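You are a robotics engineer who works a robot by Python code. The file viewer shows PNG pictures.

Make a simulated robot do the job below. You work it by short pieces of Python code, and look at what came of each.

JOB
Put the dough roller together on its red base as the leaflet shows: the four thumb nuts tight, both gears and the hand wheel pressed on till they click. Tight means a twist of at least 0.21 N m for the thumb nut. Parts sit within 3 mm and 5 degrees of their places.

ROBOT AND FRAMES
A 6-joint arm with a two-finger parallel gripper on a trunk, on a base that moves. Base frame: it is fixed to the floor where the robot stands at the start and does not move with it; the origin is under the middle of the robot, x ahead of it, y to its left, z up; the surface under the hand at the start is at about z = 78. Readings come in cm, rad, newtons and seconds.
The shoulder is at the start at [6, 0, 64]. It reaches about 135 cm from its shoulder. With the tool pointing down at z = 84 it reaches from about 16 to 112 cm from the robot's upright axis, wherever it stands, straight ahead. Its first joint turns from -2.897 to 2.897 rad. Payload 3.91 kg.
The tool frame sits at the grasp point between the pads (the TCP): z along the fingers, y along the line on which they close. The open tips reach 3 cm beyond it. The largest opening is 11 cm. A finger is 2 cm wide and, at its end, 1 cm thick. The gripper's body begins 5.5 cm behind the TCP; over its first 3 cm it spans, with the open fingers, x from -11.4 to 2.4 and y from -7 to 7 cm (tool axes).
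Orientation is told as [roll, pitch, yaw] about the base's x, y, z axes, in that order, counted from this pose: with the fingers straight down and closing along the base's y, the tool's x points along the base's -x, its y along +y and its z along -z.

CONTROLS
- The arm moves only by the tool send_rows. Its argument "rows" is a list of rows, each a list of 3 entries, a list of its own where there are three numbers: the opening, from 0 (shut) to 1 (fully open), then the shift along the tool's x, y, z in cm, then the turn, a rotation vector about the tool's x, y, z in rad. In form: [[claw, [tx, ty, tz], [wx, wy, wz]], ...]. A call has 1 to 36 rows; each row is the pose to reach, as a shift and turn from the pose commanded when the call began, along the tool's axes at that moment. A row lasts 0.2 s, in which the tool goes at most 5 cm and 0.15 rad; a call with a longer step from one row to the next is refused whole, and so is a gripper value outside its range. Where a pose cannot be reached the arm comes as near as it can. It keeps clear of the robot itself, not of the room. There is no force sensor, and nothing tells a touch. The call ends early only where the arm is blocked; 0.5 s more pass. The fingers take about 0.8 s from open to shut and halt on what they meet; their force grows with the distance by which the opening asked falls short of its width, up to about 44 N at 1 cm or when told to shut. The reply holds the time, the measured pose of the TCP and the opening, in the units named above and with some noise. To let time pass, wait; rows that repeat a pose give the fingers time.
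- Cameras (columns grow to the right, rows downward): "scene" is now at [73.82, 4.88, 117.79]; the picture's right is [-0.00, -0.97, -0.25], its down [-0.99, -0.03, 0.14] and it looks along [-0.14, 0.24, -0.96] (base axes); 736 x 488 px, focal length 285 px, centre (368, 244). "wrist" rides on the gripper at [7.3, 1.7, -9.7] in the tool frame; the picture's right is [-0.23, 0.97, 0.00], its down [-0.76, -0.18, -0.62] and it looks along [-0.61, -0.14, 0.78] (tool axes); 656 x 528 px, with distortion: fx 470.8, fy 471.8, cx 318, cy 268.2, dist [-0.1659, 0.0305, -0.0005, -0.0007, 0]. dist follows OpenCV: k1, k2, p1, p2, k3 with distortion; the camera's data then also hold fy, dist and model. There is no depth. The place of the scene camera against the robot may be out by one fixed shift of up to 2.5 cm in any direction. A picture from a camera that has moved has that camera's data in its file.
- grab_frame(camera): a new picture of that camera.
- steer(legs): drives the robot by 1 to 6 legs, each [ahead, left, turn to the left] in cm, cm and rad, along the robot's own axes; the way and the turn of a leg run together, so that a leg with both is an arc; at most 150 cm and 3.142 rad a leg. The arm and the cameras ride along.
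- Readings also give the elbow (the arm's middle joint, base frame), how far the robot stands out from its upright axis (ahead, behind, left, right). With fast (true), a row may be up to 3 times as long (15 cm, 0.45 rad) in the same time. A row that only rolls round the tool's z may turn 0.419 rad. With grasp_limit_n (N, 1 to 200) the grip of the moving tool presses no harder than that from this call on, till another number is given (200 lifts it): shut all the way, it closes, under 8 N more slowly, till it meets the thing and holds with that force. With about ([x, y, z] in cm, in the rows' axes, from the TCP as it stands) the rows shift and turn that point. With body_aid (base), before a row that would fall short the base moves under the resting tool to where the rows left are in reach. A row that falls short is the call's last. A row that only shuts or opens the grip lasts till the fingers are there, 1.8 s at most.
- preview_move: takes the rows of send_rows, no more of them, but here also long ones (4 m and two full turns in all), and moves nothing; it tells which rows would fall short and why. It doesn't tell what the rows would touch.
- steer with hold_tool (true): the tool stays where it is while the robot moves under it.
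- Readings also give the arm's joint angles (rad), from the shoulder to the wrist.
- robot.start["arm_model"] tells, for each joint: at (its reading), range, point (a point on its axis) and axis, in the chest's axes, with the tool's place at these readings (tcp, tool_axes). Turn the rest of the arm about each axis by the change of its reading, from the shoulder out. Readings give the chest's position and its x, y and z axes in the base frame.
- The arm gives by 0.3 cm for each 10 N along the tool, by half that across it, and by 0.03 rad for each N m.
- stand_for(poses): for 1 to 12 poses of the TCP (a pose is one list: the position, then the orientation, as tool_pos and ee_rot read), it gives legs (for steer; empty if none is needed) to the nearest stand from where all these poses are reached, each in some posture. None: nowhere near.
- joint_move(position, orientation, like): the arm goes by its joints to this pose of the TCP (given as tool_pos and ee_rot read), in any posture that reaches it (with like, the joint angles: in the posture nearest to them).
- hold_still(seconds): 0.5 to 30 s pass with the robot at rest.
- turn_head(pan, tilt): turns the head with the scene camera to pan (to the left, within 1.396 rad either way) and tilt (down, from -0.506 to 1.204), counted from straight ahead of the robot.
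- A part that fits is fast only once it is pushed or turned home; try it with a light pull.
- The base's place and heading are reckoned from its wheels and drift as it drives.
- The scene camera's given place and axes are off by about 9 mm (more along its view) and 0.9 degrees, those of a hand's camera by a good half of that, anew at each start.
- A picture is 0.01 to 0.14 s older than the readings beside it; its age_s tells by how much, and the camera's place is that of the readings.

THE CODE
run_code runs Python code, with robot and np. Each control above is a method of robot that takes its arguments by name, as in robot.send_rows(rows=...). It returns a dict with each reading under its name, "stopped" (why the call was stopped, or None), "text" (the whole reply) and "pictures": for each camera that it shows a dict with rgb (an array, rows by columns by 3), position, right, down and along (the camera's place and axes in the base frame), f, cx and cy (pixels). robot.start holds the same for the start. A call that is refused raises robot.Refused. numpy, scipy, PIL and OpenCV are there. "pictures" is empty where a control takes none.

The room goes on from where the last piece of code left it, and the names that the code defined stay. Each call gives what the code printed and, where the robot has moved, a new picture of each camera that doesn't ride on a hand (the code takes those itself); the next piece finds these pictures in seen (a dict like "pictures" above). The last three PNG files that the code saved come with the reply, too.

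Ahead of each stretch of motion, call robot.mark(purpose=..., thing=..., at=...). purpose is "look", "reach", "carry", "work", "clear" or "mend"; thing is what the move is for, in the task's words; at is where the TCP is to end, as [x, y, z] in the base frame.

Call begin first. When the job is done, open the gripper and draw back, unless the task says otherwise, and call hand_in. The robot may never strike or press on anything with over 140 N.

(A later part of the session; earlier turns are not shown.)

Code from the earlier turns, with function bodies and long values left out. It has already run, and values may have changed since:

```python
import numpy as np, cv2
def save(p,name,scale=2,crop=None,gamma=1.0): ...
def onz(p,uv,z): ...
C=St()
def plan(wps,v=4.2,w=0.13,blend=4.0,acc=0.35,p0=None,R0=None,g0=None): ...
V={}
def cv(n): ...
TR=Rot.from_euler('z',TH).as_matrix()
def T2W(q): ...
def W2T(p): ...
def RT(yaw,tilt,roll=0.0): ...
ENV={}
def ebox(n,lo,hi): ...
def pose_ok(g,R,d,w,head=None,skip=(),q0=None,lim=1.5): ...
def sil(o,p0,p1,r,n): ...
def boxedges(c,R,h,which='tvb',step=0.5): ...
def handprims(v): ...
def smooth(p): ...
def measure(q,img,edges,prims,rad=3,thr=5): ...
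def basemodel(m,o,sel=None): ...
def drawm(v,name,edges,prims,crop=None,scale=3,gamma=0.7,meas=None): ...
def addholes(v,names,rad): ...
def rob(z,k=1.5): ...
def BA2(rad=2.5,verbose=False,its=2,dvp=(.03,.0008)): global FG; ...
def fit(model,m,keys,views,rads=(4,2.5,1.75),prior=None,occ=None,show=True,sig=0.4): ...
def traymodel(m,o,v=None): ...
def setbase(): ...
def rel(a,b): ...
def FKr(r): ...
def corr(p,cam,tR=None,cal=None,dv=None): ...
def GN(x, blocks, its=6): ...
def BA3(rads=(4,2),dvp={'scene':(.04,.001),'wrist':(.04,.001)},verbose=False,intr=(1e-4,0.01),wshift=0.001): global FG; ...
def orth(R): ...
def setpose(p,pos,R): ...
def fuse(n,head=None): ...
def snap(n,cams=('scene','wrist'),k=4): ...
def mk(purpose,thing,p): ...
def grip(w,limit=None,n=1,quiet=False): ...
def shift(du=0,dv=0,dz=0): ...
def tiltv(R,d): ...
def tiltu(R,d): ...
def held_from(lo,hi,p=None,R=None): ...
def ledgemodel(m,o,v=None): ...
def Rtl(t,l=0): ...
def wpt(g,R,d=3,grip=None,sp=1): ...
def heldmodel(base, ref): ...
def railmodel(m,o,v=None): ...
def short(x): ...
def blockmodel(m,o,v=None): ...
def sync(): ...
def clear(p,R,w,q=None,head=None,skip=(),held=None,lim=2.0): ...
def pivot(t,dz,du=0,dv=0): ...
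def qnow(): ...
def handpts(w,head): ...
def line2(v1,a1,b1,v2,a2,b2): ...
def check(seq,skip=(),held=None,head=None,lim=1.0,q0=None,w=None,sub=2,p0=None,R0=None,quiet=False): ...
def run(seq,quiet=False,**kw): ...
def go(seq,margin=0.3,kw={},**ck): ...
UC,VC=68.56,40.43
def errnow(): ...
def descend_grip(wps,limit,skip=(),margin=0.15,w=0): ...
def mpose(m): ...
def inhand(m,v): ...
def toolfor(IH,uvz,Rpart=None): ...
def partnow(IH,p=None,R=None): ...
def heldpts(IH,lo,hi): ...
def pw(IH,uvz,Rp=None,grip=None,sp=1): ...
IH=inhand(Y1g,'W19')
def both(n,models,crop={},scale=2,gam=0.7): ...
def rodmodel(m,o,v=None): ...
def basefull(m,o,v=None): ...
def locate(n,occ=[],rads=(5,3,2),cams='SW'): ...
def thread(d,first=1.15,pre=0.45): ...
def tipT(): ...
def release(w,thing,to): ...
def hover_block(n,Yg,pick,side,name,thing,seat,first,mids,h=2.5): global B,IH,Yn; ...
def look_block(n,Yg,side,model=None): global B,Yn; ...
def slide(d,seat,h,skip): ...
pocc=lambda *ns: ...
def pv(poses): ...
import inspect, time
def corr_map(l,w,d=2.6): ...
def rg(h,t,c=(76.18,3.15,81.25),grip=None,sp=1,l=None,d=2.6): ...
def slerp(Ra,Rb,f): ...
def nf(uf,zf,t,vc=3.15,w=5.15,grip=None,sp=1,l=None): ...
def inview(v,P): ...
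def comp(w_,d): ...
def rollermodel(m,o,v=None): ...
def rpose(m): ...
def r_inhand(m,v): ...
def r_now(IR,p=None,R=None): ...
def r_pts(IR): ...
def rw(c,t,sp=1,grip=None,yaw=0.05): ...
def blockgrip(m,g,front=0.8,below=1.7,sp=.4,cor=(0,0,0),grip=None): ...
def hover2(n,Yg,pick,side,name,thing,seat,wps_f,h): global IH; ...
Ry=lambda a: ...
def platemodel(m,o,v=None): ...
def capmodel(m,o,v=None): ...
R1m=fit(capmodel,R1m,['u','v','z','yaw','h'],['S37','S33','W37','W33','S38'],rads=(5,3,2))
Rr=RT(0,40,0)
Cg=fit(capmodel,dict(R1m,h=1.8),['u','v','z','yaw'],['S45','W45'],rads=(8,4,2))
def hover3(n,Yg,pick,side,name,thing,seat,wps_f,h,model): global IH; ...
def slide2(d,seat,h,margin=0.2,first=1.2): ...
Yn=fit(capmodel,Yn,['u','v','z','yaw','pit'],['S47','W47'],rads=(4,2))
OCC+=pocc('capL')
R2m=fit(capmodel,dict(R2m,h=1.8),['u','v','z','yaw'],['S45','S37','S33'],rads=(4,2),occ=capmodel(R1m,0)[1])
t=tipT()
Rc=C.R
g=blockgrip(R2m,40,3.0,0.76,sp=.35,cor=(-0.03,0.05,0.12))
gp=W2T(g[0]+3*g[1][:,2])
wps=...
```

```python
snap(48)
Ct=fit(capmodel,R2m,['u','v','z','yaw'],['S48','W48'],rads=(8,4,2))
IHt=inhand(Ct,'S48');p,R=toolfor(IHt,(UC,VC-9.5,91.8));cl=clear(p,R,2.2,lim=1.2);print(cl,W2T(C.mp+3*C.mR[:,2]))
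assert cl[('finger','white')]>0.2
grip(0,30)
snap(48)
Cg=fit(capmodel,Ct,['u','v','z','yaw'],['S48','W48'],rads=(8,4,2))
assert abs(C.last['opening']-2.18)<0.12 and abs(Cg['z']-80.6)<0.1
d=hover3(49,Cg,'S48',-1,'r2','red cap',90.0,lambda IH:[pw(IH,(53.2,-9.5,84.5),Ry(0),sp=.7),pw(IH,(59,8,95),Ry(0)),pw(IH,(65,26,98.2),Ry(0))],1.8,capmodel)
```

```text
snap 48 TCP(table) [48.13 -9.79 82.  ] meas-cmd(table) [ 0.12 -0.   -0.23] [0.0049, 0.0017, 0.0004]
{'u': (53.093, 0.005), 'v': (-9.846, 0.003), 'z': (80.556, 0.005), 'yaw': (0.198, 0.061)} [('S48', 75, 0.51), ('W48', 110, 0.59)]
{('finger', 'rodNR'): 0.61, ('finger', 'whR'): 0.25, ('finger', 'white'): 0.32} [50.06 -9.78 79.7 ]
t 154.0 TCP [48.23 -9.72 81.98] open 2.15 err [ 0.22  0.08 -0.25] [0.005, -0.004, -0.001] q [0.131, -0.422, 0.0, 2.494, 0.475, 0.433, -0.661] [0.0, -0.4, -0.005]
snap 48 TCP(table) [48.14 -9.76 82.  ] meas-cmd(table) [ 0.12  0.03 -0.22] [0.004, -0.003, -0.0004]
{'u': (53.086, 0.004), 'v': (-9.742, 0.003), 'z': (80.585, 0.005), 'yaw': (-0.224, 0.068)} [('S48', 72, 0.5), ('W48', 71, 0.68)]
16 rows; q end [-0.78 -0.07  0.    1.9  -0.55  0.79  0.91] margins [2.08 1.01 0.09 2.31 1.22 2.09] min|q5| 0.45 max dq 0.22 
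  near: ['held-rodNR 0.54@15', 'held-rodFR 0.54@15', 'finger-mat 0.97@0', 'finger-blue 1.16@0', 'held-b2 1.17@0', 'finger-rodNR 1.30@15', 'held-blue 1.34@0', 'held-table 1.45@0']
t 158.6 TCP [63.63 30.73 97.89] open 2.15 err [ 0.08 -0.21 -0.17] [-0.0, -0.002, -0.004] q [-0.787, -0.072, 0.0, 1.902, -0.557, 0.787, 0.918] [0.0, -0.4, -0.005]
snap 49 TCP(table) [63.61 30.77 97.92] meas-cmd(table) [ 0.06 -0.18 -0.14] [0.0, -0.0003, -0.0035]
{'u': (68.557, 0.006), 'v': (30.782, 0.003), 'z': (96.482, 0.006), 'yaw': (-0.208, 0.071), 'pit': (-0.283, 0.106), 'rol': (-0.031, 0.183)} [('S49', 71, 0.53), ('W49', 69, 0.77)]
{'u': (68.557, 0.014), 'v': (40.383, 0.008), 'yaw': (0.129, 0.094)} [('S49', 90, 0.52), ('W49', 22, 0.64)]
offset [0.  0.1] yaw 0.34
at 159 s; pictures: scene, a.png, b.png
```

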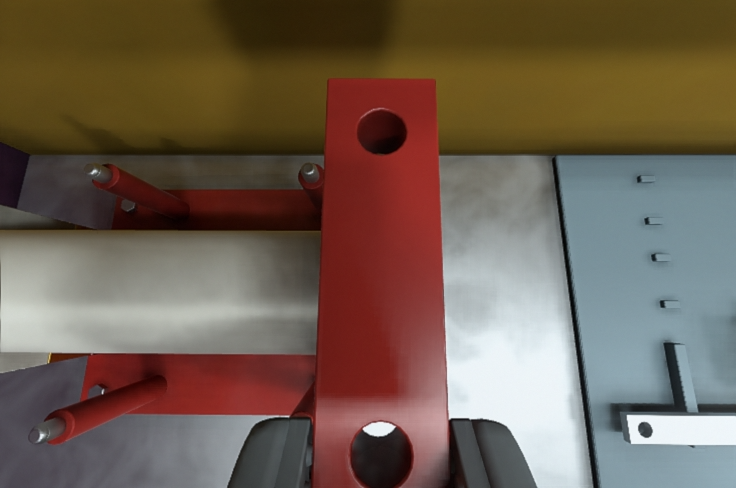

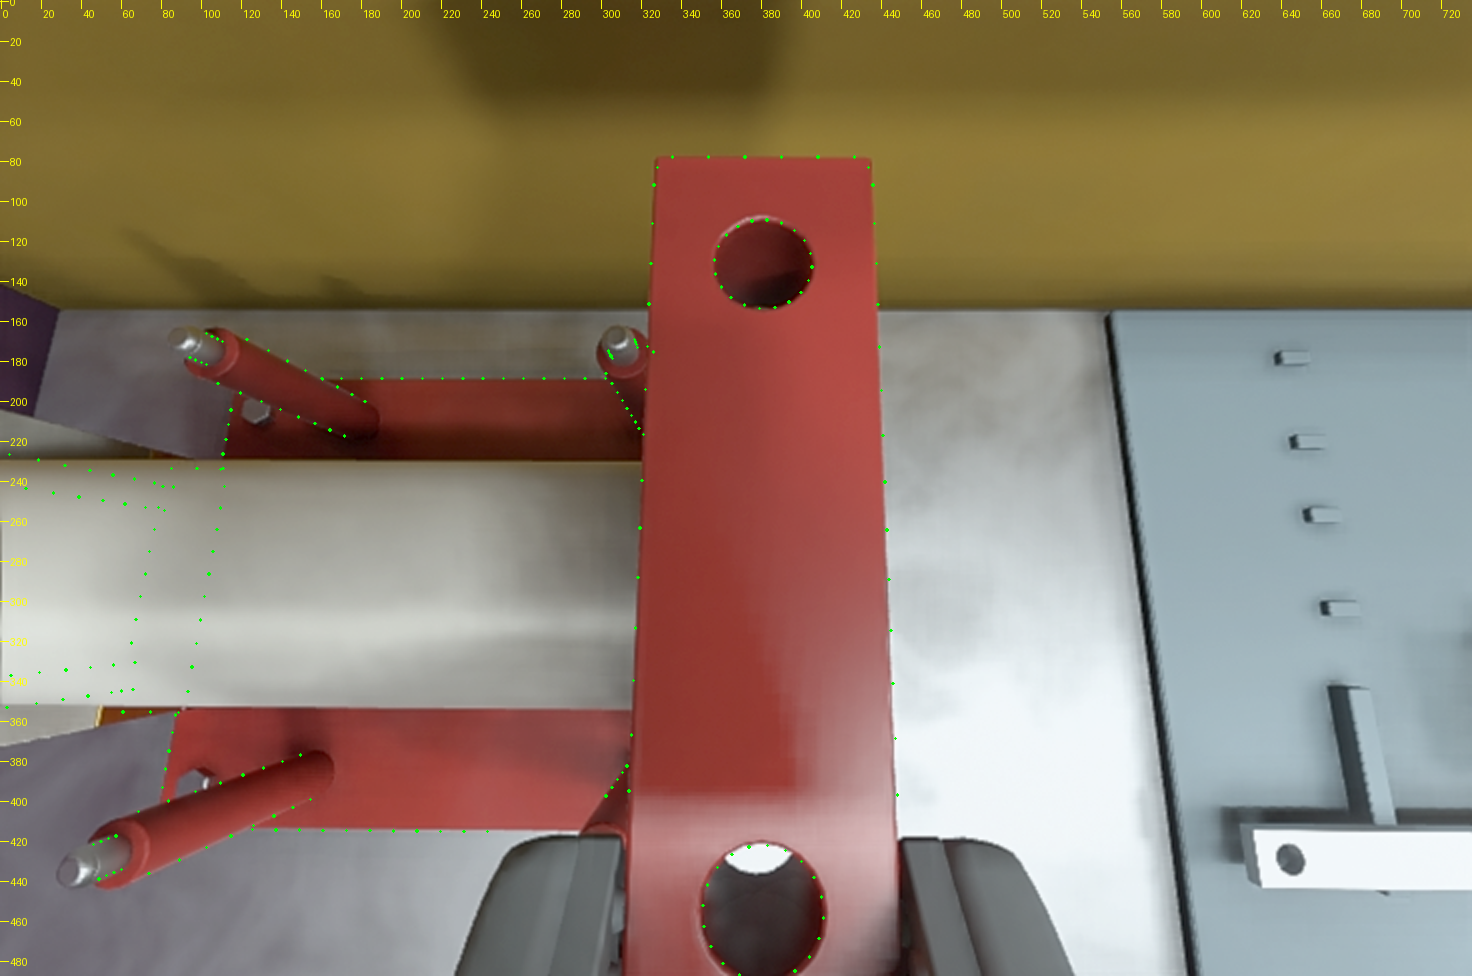

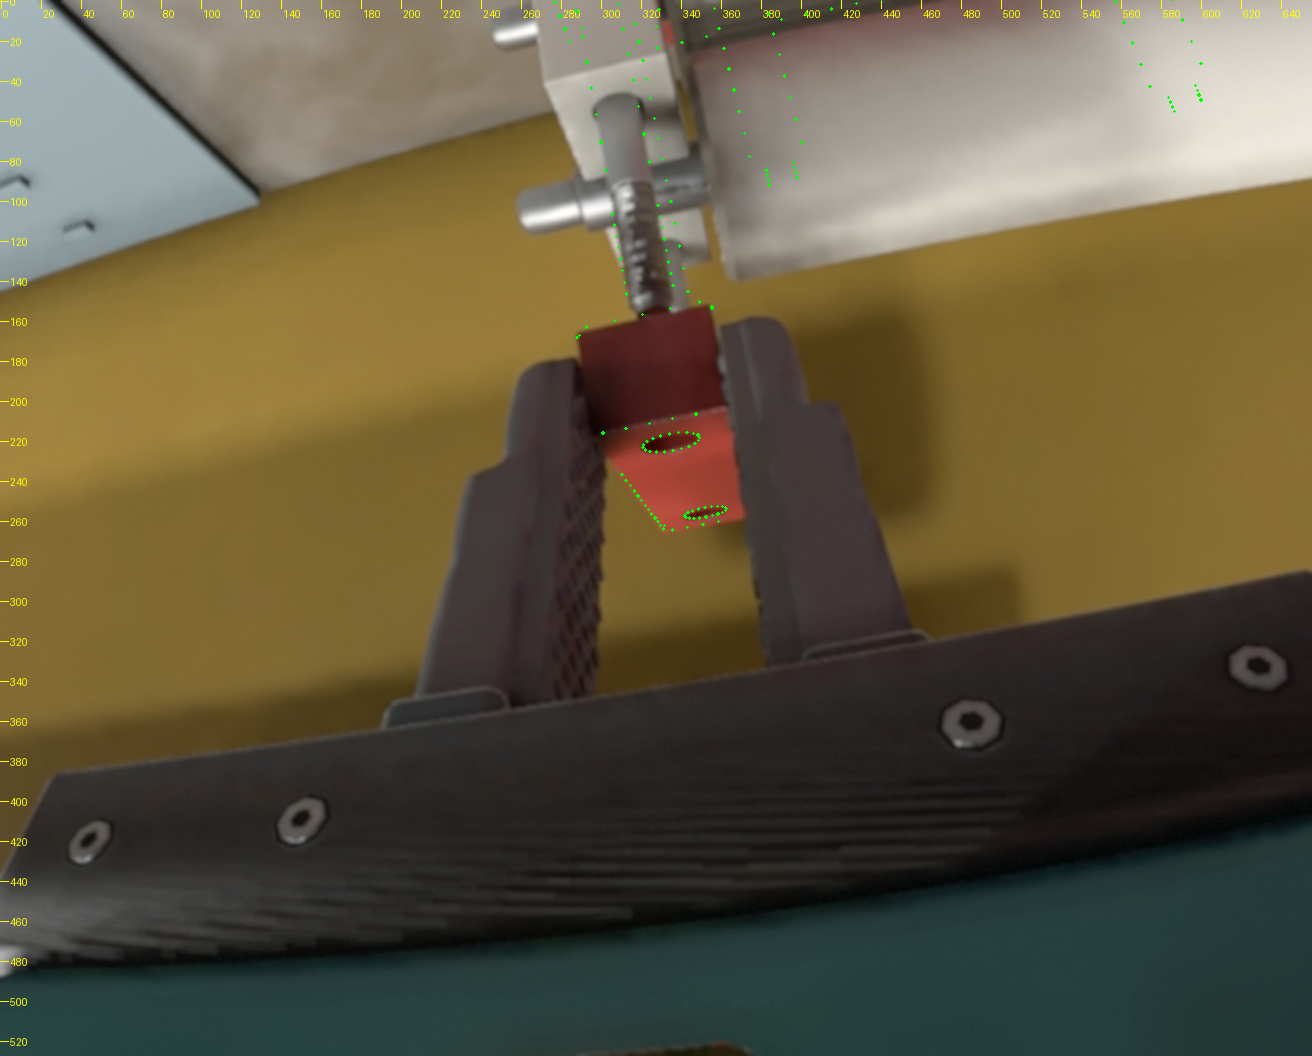

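```python
slide2((-0.01,0.1),90.03,1.8,first=1.1)
snap(50)
Yn=dict(Cg,**partnow(IH));Yn=fit(capmodel,Yn,['u','v','z','yaw','pit'],['S50','W50'],rads=(4,2))
both(50,[(capmodel,Yn)],scale={'S':1,'W':2})
```

```text
t 159.9 TCP [63.55 30.98 97.01] open 2.15 err [ 0.01 -0.07  0.05] [-0.0, -0.002, -0.004] q [-0.789, -0.066, 0.0, 1.916, -0.567, 0.771, 0.934] [0.0, -0.4, -0.005]
4 rows; q end [-0.79 -0.05  0.    1.97 -0.6   0.71  0.98] margins [2.08 1.4  0.6  2.26 1.25 2.02] min|q5| 0.71 max dq 0.02 
  near: ['finger-whR 0.30@3', 'finger-white 0.40@3', 'finger-rodNR 0.55@0']
t 161.2 TCP [63.73 30.95 93.29] open 2.15 err [ 0.19 -0.1   0.01] [-0.0, -0.002, -0.004] q [-0.789, -0.052, 0.0, 1.972, -0.609, 0.714, 0.99] [0.0, -0.4, -0.005]
snap 50 TCP(table) [63.65 30.94 93.27] meas-cmd(table) [ 0.11 -0.1  -0.01] [-0.0006, -0.0001, -0.0036]
{'u': (68.601, 0.007), 'v': (30.965, 0.003), 'z': (91.821, 0.006), 'yaw': (-0.332, 0.073), 'pit': (-0.279, 0.113)} [('S50', 60, 0.44), ('W50', 58, 0.95)]
at 161 s; pictures: scene, a.png, b.png
```

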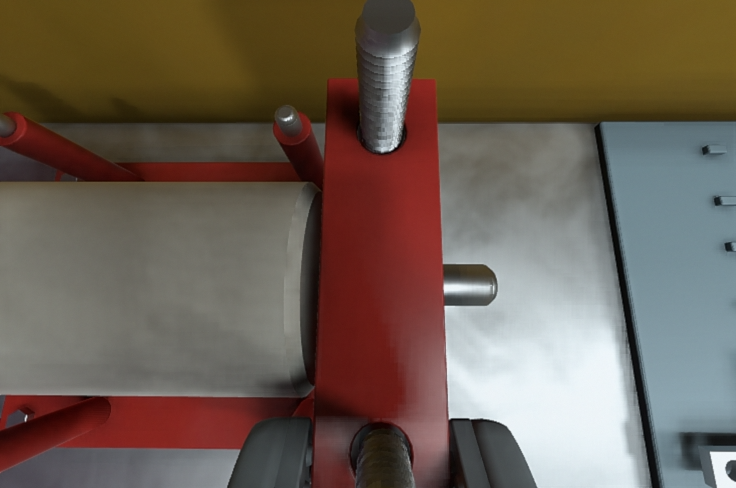

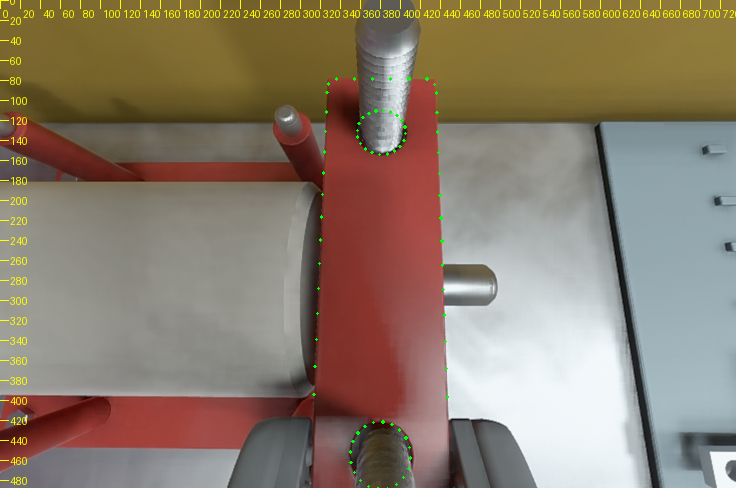

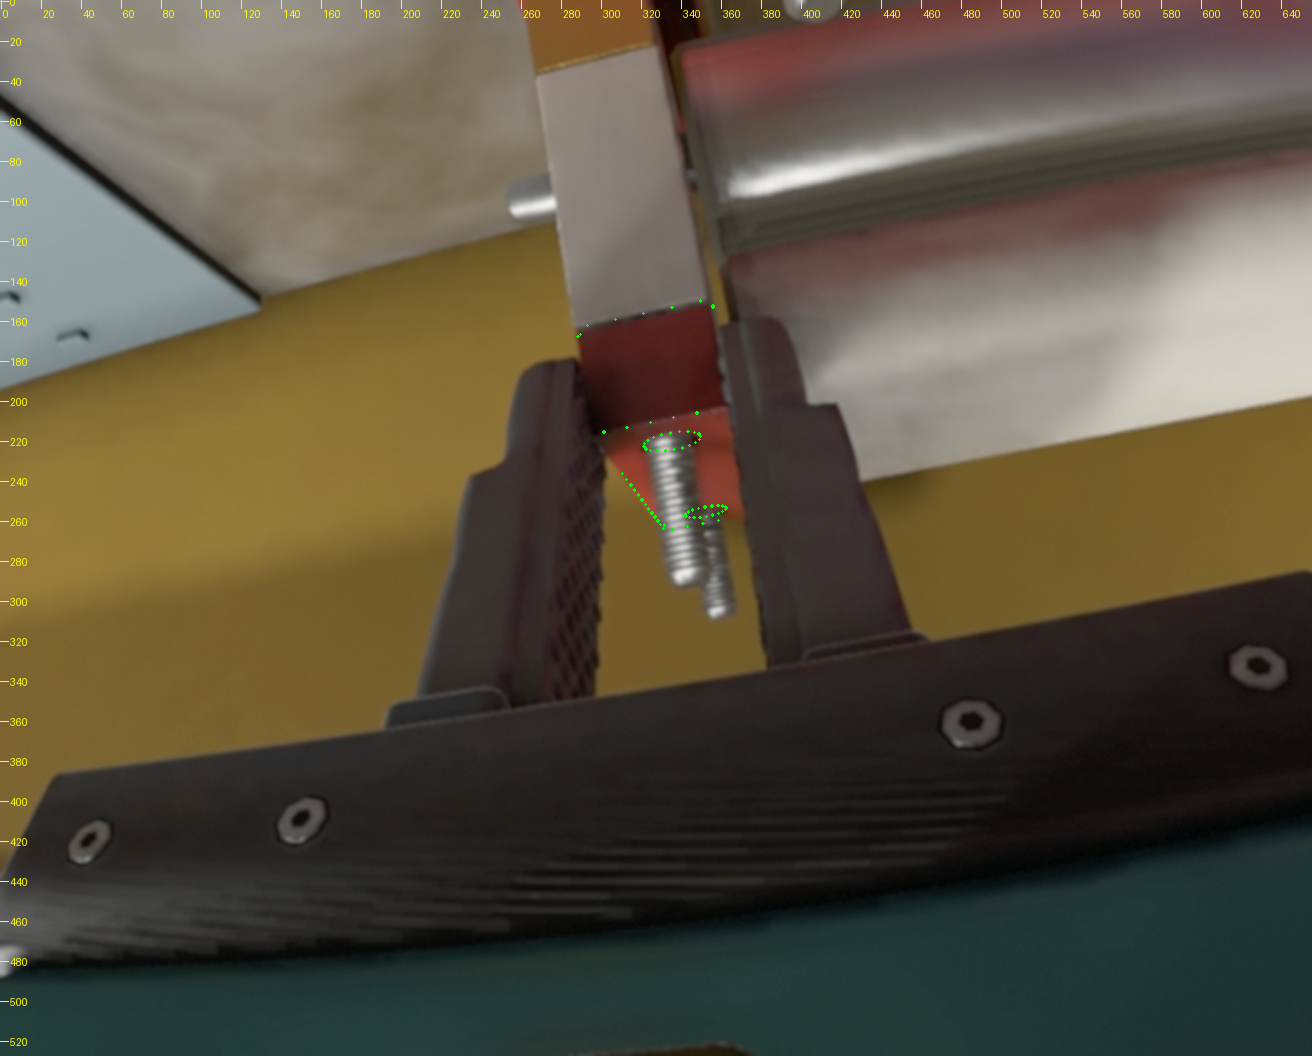

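```python
ebox('capR',(UC-4,VC-10.6,89.9),(UC+4,VC-8.4,91.82));OCC+=pocc('capR')
oc=[('b',T2W((53.03,3.62,81.3)),TR,(4.1,1.2,2.6))]
B1=dict(u=59.76,v=3.1,z=80.27,yaw=90,pit=0,rol=0,a=10.4,b=0.8,h=0.45,x=9.5,r=0.5)
B1=fit(platemodel,B1,['u','v','z','yaw','pit','a','b','h','r'],['S37','S33','W41','S45','S49','S48'],rads=(5,3,2),occ=oc)
B2=dict(B1,u=59.1,v=-18.42,z=80.31,yaw=87.7,pit=5.1)
B2=fit(platemodel,B2,['u','v','z','yaw','pit'],['S33','S34','W33','S45','S48','W0','S37'],rads=(5,3,2))
for v,f in (('S37','a.png'),('S48','b.png'),('W0','c.png')):
    o=cv(v)['position'];e,pr=platemodel(B1,o);e2,pr2=platemodel(B2,o);drawm(v,f,e+e2,pr+pr2,scale=2)
```

```text
{'u': (59.736, 0.003), 'v': (3.176, 0.006), 'z': (80.256, 0.005), 'yaw': (89.767, 0.027), 'pit': (0.176, 0.033), 'a': (10.604, 0.006), 'b': (0.875, 0.003), 'h': (0.001, 0.006), 'r': (0.471, 1.0)} [('S37', 118, 0.24), ('S33', 40, 0.19), ('W41', 56, 0.41), ('S45', 28, 0.1), ('S49', 46, 0.4), ('S48', 17, 1.03)]
{'u': (59.041, 0.006), 'v': (-18.381, 0.005), 'z': (80.294, 0.01), 'yaw': (87.777, 0.048), 'pit': (4.941, 0.079)} [('S33', 38, 0.12), ('S34', 28, 1.71), ('W33', 20, 0.34), ('S45', 28, 0.58), ('S48', 38, 0.52), ('W0', 68, 0.2), ('S37', 26, 0.21)]
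at 161 s; pictures: a.png, b.png, c.png
```

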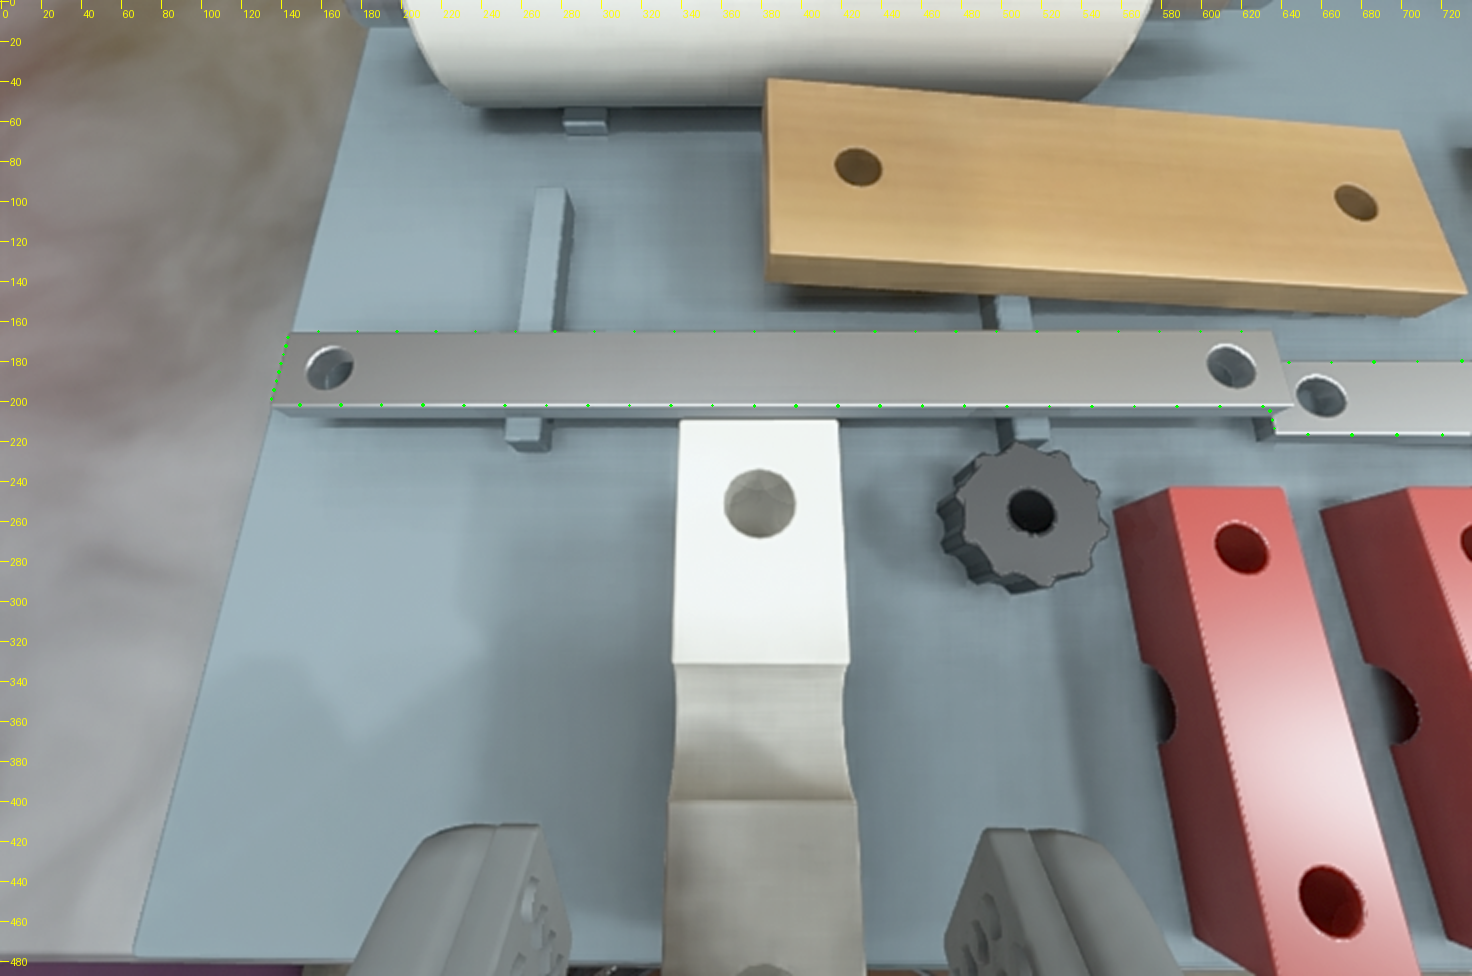

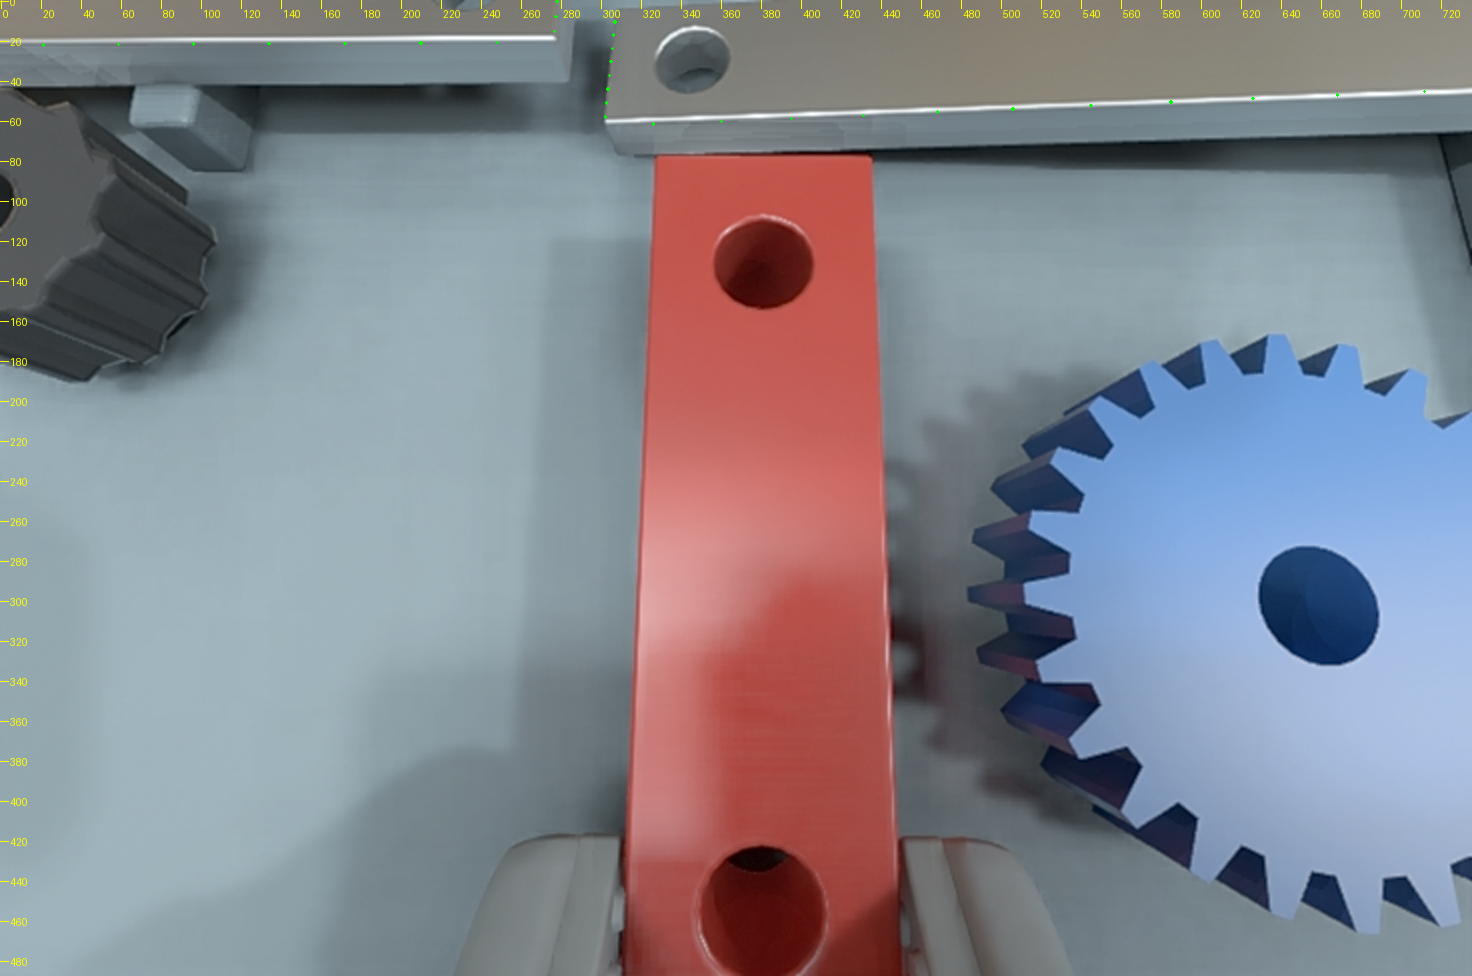

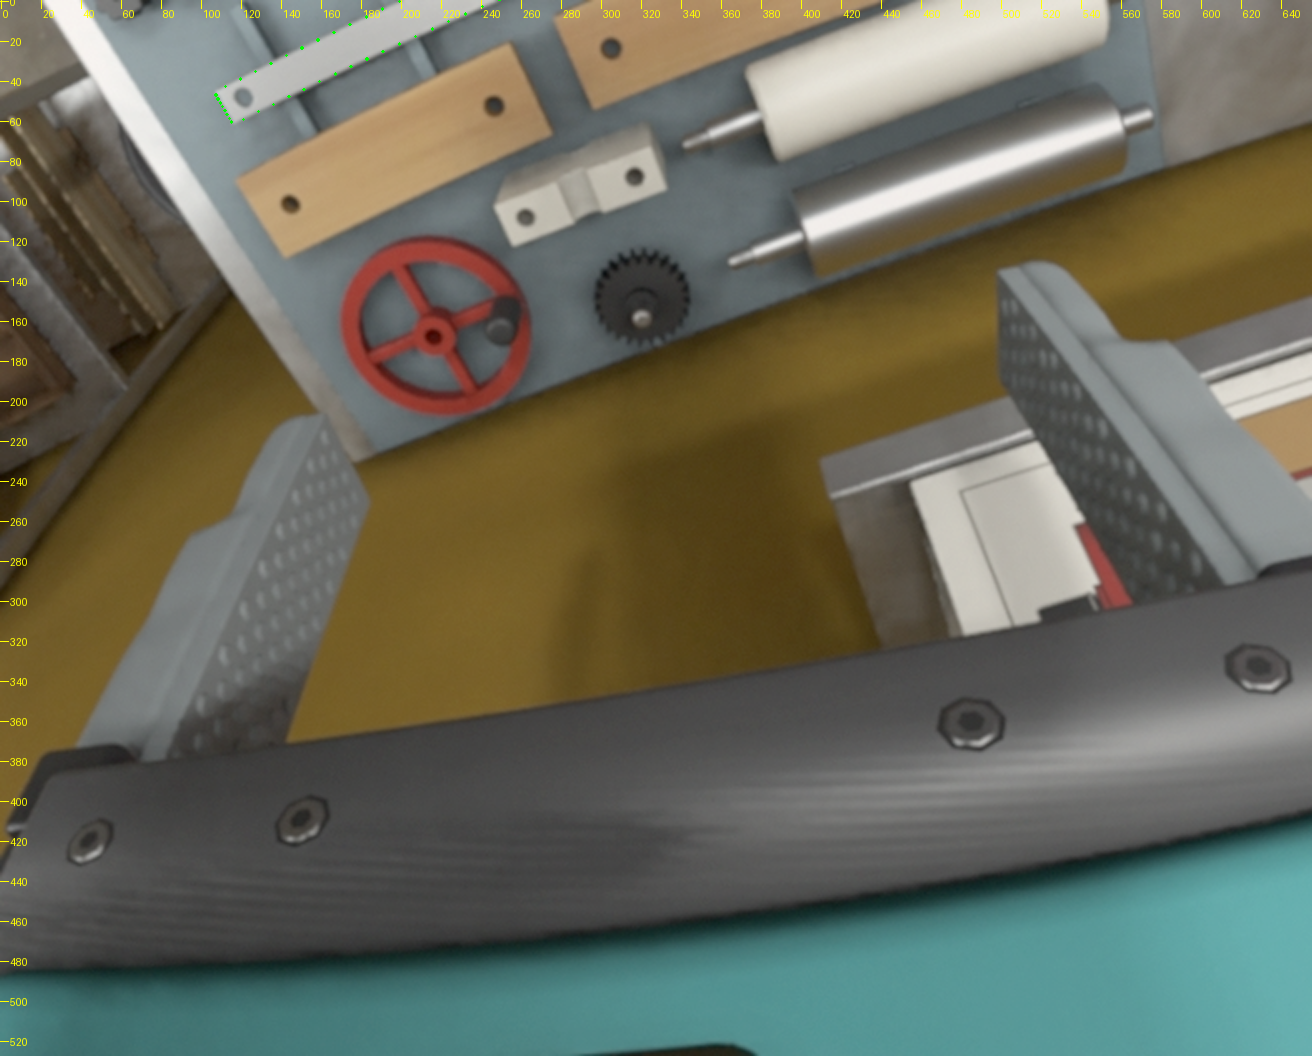

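```python
B1=dict(B1,h=0.65,b=0.89,r=0.5)
B1=fit(platemodel,B1,['u','v','z','yaw','b','h','r'],['S37','S45','S48','W41','S33'],rads=(3,2,1.5),occ=oc+capmodel(R2m,0)[1]+capmodel(R1m,0)[1])
B2=fit(platemodel,dict(B2,h=B1['h'],b=B1['b'],r=B1['r']),['u','v','z','yaw','pit'],['S33','W33','S45','S48','W0','S37'],rads=(3,2),occ=capmodel(R2m,0)[1])
for v,f,cr in (('S48','a.png',(0,0,400,120)),('S37','b.png',(120,70,420,250))):
    o=cv(v)['position'];e,pr=platemodel(B1,o);e2,pr2=platemodel(B2,o);drawm(v,f,e+e2,pr+pr2,scale=4,crop=cr)
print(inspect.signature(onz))
for px in ((268,93),(283,94),(253,217),(274,217),(498,217),(523,217)):
    print(px,np.round(W2T(onz(cv('S37'),*px,79.6)),2))
```

```text
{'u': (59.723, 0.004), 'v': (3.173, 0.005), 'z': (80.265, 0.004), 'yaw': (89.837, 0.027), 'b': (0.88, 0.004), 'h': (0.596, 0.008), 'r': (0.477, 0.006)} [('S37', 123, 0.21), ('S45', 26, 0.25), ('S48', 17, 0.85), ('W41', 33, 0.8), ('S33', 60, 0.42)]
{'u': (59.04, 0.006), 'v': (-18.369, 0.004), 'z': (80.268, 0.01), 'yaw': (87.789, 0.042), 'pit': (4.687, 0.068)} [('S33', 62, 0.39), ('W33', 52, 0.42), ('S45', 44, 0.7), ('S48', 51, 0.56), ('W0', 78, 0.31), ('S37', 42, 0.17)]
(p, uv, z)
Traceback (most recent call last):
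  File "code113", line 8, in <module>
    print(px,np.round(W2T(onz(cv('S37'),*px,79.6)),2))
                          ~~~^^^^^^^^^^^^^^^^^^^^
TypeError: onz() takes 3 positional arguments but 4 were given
at 161 s; pictures: a.png, b.png
```

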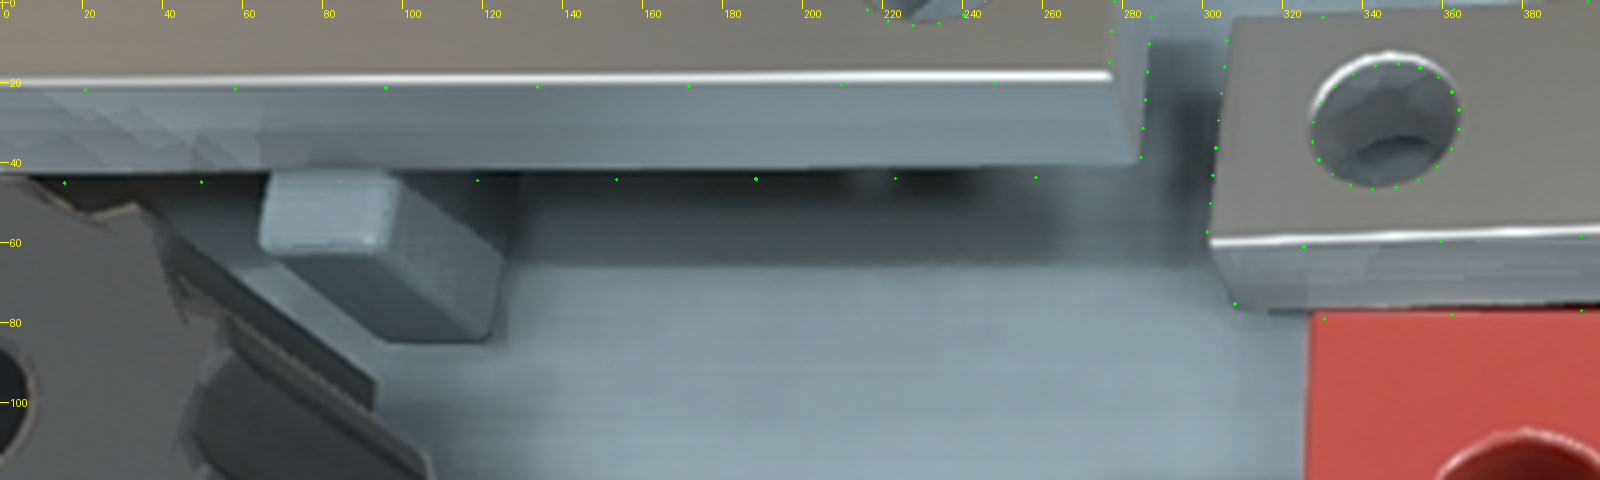

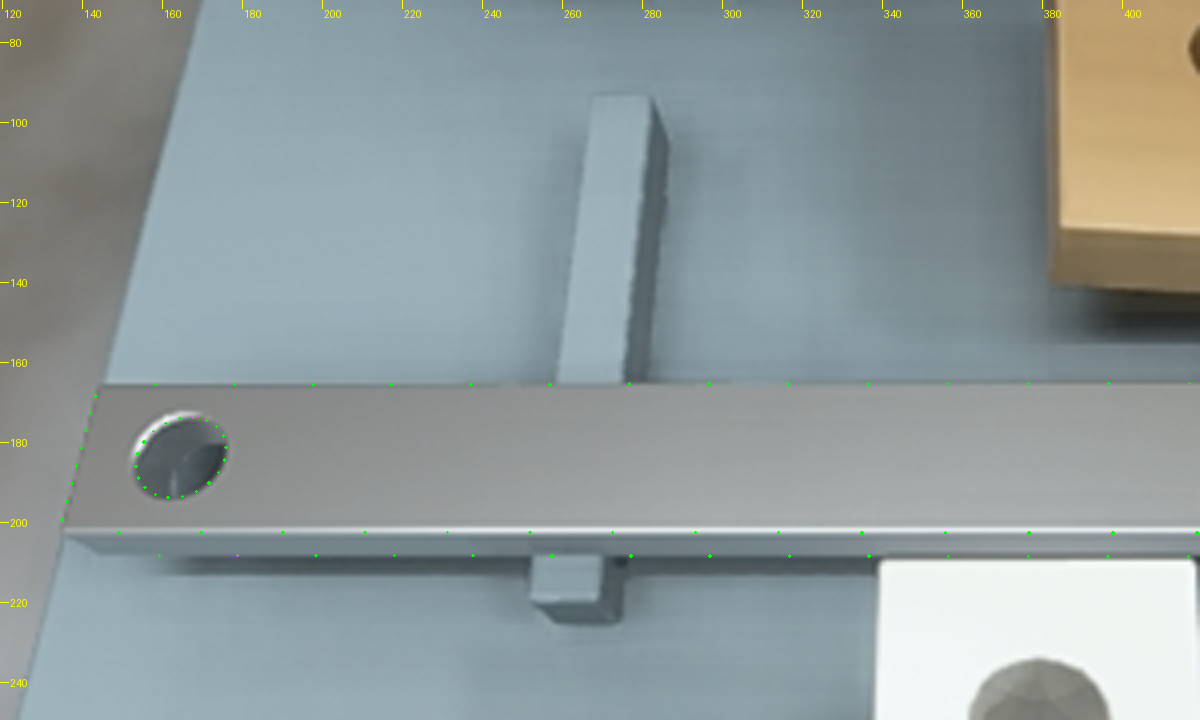

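```python
for v,pxs in (('S37',((268,93),(283,94),(253,219),(270,219),(505,217),(523,217))),('W0',((122,12),(150,62),(205,22),(212,36)))):
    for px in pxs: print(v,px,np.round(W2T(onz(cv(v),px,79.7)),2))
B1['h']=B2['h']=0.56
ebox('b1',(58.8,-7.45,79.7),(60.65,13.8,80.28));ebox('b2',(57.7,-29,78.9),(60.4,-7.7,81.2))
ebox('rl1',(58.2,7.9,78.8),(65,8.8,79.72));ebox('rl2',(58.2,-2.6,78.8),(65,-1.6,79.72))
t=tipT();Rc=C.R;Rb=RT(89.85,0,0)
gp=np.array((59.73+0.02-0.03,3.17+7.5,79.72))
wps=[wpt(t+[-2.2,0,1.3],Rc,sp=.6),wpt(t+[-5.5,-1.5,2.2],Rc),wpt((58.5,17,91),slerp(Rc,Rb,.6),grip=2.9/11),wpt(gp+[0,0,5],Rb),wpt(gp+[0,0,2],Rb,sp=.6),wpt(gp,Rb,sp=.3)]
s=plan(wps,blend=3,g0=3.2/11)
check(s,lim=1.2)
for u in (71.36,):
    for z in (95.2,92.5): print(short(pose_ok((u,VC+7.5,z),Rb,3,2.5,q0=[-.8,.2,0,1.6,0,1.2,-.9],lim=2)))
for z in (95.2,92.5): print(short(pose_ok((65.76,VC,z),Rb,3,2.5,q0=[-.8,.2,0,1.6,0,1.2,-.9],lim=2)))
```

```text
S37 (268, 93) [65.08  8.99 79.7 ]
S37 (283, 94) [65.01  8.23 79.7 ]
S37 (253, 219) [58.34  8.92 79.7 ]
S37 (270, 219) [58.34  8.19 79.7 ]
S37 (505, 217) [58.44 -1.87 79.7 ]
S37 (523, 217) [58.44 -2.64 79.7 ]
W0 (122, 12) [ 55.76 -26.34  79.7 ]
W0 (150, 62) [ 61.19 -26.47  79.7 ]
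W0 (205, 22) [ 60.19 -19.42  79.7 ]
W0 (212, 36) [ 61.66 -19.44  79.7 ]
20 rows; q end [-0.38 -0.01  0.    2.04 -0.    1.11 -1.36] margins [2.05 1.28 0.53 2.26 0.81 1.65] min|q5| 0.72 max dq 0.24 
  near: ['finger-capR 0.37@0', 'finger-b1 0.54@19', 'finger-whR 0.73@0', 'finger-rl1 0.86@19', 'finger-mat 0.87@19', 'finger-white 0.93@0', 'finger-rodNR 1.05@0']
([-0.8, 0.39, 0.0, 1.23, 0.0, 1.52, -0.93], [('finger-rodFL', 1.45), ('cam-ledge', 1.7)])
([-0.8, 0.39, 0.0, 1.28, 0.0, 1.47, -0.93], [('finger-white', 0.11), ('finger-capL', 0.63), ('finger-rodFL', 1.18), ('finger-whiteax', 1.81)])
([-0.77, 0.23, 0.0, 1.46, -0.0, 1.45, -0.96], [('rail-ledge', 1.1)])
([-0.77, 0.23, 0.0, 1.51, 0.0, 1.4, -0.96], [('finger-white', 0.11), ('finger-whiteax', 1.81)])
at 161 s; pictures: none, as the robot has not moved
```

```python
ebox('rl1',(58.3,8.15,78.8),(65.1,9.0,79.72));ebox('rl2',(58.3,-2.65,78.8),(65.1,-1.85,79.72))
release(3.2,'red cap',C.p+T2W((-4,0,3)))
gp=np.array((59.72,3.17+7.5,79.74))
wps=[wpt(t+[-2.2,0,1.3],Rc,sp=.6),wpt(t+[-5.5,-1.5,2.2],Rc),wpt((58.5,17,91),slerp(Rc,Rb,.6),grip=2.9/11),wpt(gp+[0,0,5],Rb),wpt(gp+[0,0,2],Rb,sp=.6),wpt(gp,Rb,sp=.3)]
mk('reach','tie bar',wps[-1][0])
go(plan(wps,blend=3),0.3,lim=1.2)
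snap(51)
Bt=fit(platemodel,B1,['u','v','z','yaw'],['S51','W51'],rads=(8,4,2),prior={'z':(80.26,.03)})
print('tips',W2T(C.mp+3*C.mR[:,2]))
both(51,[(platemodel,Bt)],scale={'S':2,'W':1})
```

```text
t 162.0 TCP [63.74 30.98 93.29] open 3.16 err [ 0.2  -0.07  0.01] [-0.0, 0.001, -0.002] q [-0.791, -0.052, 0.0, 1.97, -0.609, 0.716, 0.99] [0.0, -0.4, -0.005]
20 rows; q end [-0.38 -0.01  0.    2.04 -0.    1.11 -1.36] margins [2.05 1.28 0.53 2.26 0.81 1.65] min|q5| 0.72 max dq 0.24 
  near: ['finger-capR 0.37@0', 'finger-b1 0.54@19', 'finger-rl1 0.66@19', 'finger-whR 0.73@0', 'finger-mat 0.89@19', 'finger-white 0.93@0', 'finger-rodNR 1.05@0']
t 166.9 TCP [59.73 10.66 82.64] open 2.83 err [ 0.01 -0.01 -0.1 ] [0.007, -0.001, -0.0] q [-0.377, -0.017, 0.0, 2.044, 0.005, 1.108, -1.361] [0.0, -0.4, -0.005]
snap 51 TCP(table) [59.77 10.62 82.67] meas-cmd(table) [ 0.05 -0.05 -0.07] [0.006, -0.0024, 0.0017]
{'u': (59.719, 0.012), 'v': (3.128, 0.006), 'z': (80.28, 0.006), 'yaw': (89.898, 0.087)} [('S51', 45, 0.5), ('W51', 52, 0.46)]
tips [59.77 10.64 79.67]
at 167 s; pictures: scene, a.png, b.png
```

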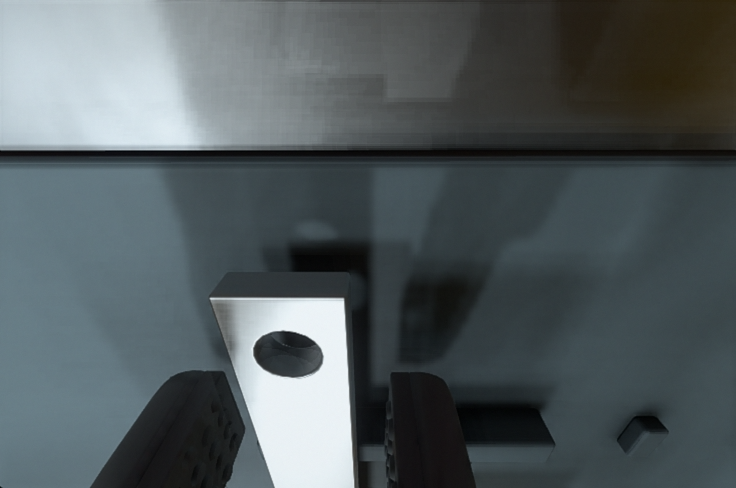

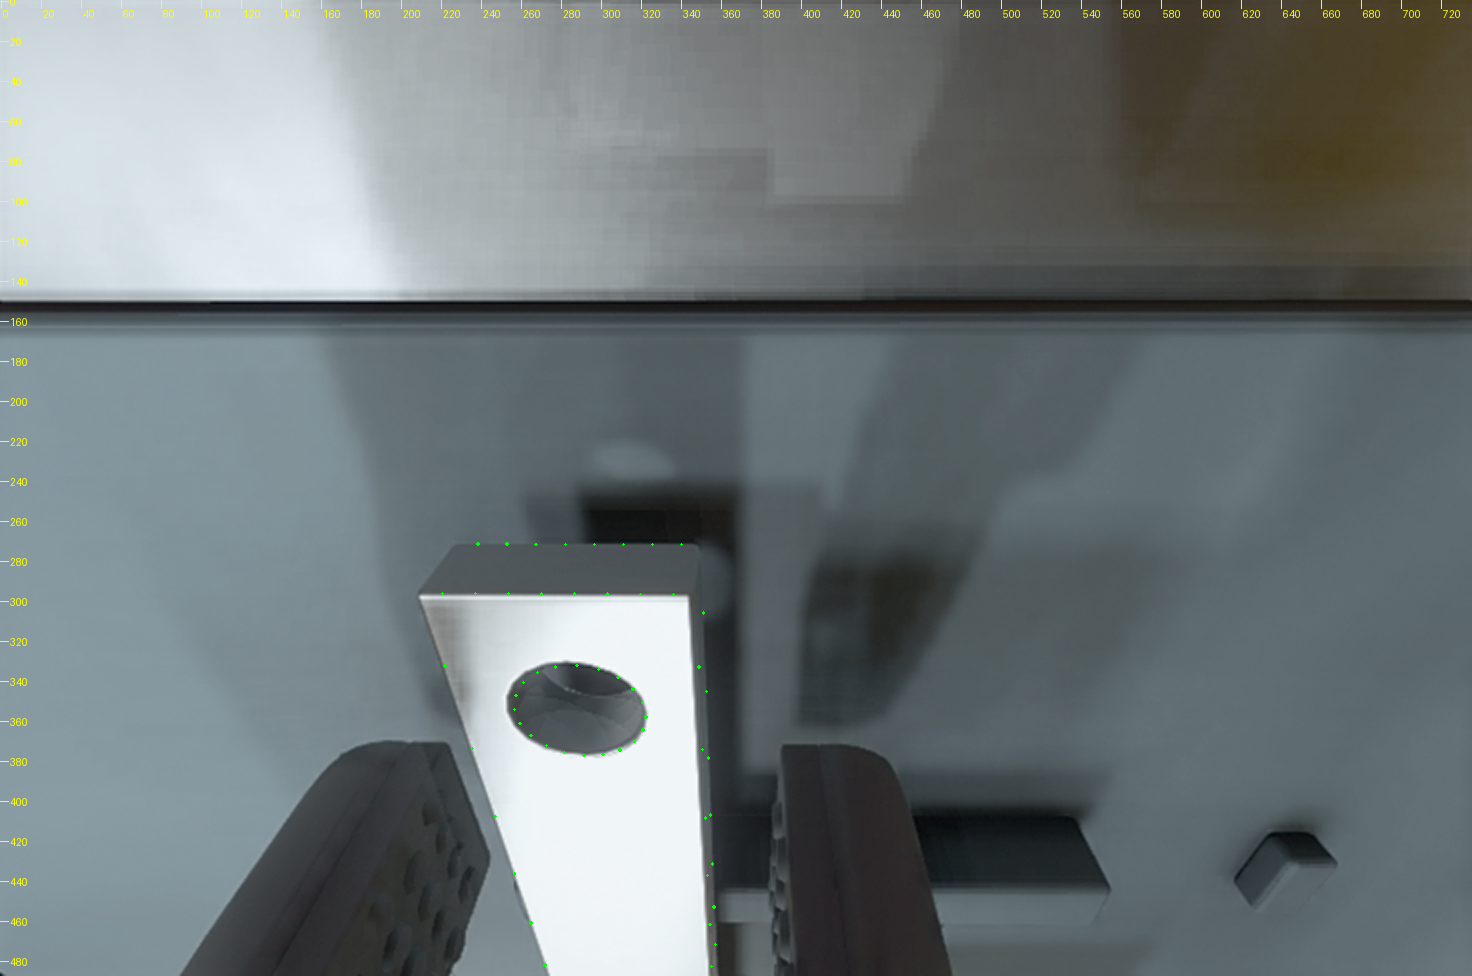

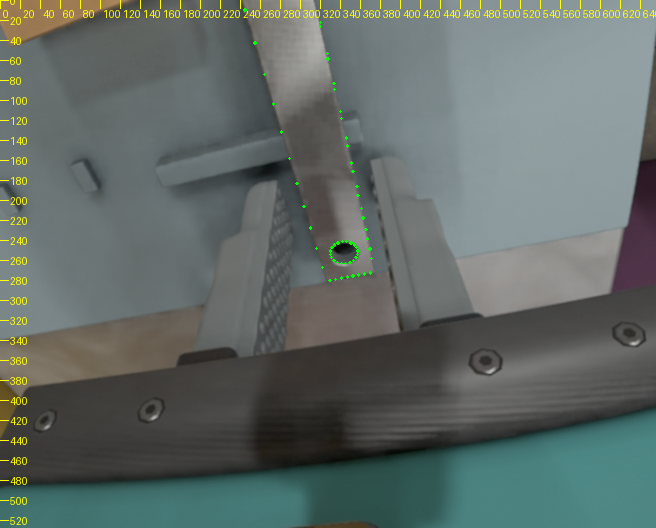

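```python
grip(0,200)
snap(52)
Bg=fit(platemodel,dict(Bt,r=0.5),['u','v','z','yaw'],['S52','W52'],rads=(8,4,2),prior={'z':(80.27,.03)})
IH=inhand(Bg,'S52');print(IH)
ENV.pop('b1')
R90=Ry(90)
mk('carry','tie bar',toolfor(IH,(UC+2.8,VC,93),R90)[0])
run(plan([pw(IH,(Bg['u'],Bg['v'],83.3),Ry(Bg['yaw']),sp=.4)],acc=.2))
snap(53)
Bn=dict(Bg,**partnow(IH));print(partnow(IH))
Bn=fit(platemodel,Bn,['u','v','z','yaw','pit'],['S53','W53'],rads=(8,4,2))
both(53,[(platemodel,Bn)],scale=1)
```

```text
t 167.5 TCP [59.81 10.56 82.57] open 1.72 err [ 0.09 -0.11 -0.17] [0.005, -0.002, -0.0] q [-0.377, -0.014, 0.0, 2.044, 0.005, 1.108, -1.358] [0.0, -0.4, -0.005]
snap 52 TCP(table) [59.85 10.6  82.58] meas-cmd(table) [ 0.13 -0.07 -0.16] [0.0053, -0.0015, 0.0003]
{'u': (59.816, 0.012), 'v': (3.043, 0.007), 'z': (80.286, 0.007), 'yaw': (89.877, 0.088)} [('S52', 39, 0.42), ('W52', 31, 0.39)]
(array([7.57, 0.02, 2.26]), array([[-1.  ,  0.  , -0.01],
       [ 0.  ,  1.  , -0.  ],
       [ 0.01, -0.  , -1.  ]]))
t 168.8 TCP [59.95 10.66 85.6 ] open 1.72 err [ 0.1   0.07 -0.02] [-0.0, 0.0, 0.0] q [-0.375, -0.031, 0.0, 2.005, 0.009, 1.162, -1.363] [0.0, -0.4, -0.005]
snap 53 TCP(table) [59.96 10.64 85.54] meas-cmd(table) [ 0.11  0.04 -0.08] [0.0002, -0.0005, 0.0012]
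{'u': np.float64(59.94092075021434), 'v': np.float64(3.0835105035275854), 'z': np.float64(83.2182461509067), 'yaw': np.float64(89.94720713198465), 'pit': np.float64(-0.013740643964124322), 'rol': np.float64(-0.026792917604583924)}
{'u': (59.947, 0.013), 'v': (3.101, 0.007), 'z': (83.038, 0.049), 'yaw': (89.957, 0.091), 'pit': (-1.169, 0.292)} [('S53', 40, 0.37), ('W53', 34, 0.54)]
at 169 s; pictures: scene, a.png, b.png
```

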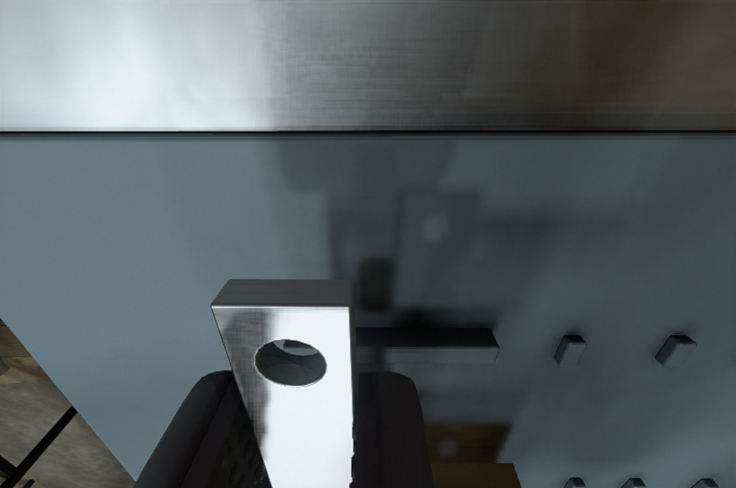

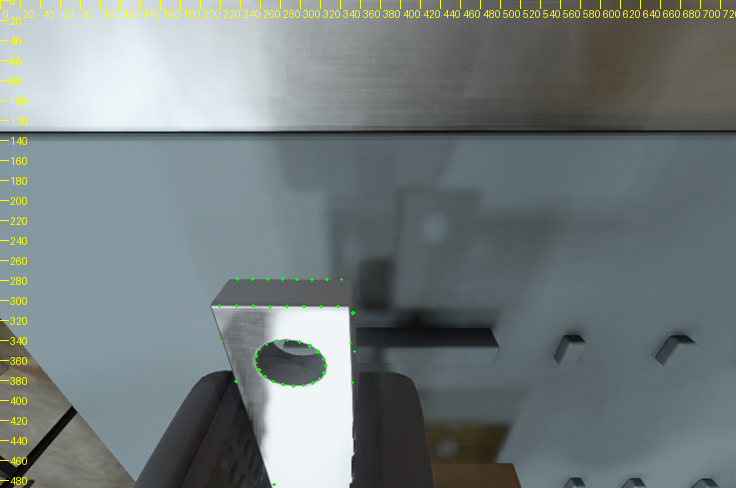

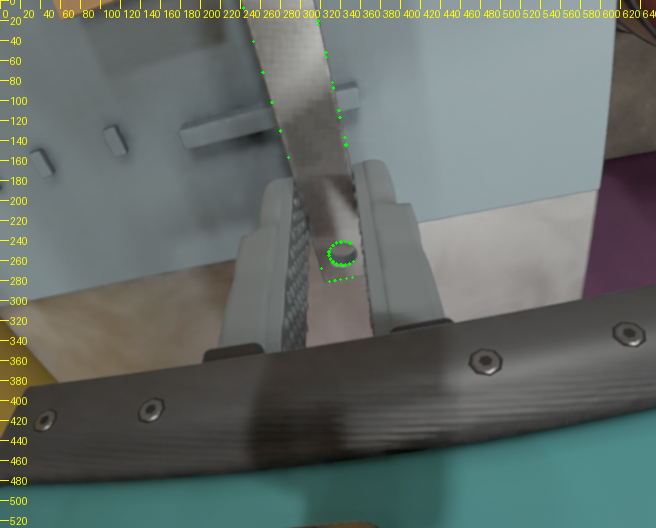

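```python
Bg2=fit(platemodel,Bg,['u','v','z','yaw','pit'],['S52','W52'],rads=(4,2))
a=np.hstack([V['S52']['p']['rgb'][260:488,190:380],V['S53']['p']['rgb'][260:488,190:380]]);save(a,'a.png',4,gamma=.7)
a=np.hstack([V['W52']['p']['rgb'][0:300,220:380],V['W53']['p']['rgb'][0:300,220:380]]);save(a,'b.png',4,gamma=.7)
```

```text
{'u': (59.828, 0.012), 'v': (3.051, 0.008), 'z': (80.127, 0.05), 'yaw': (89.933, 0.087), 'pit': (-0.806, 0.299)} [('S52', 39, 0.34), ('W52', 33, 0.47)]
at 169 s; pictures: a.png, b.png
```

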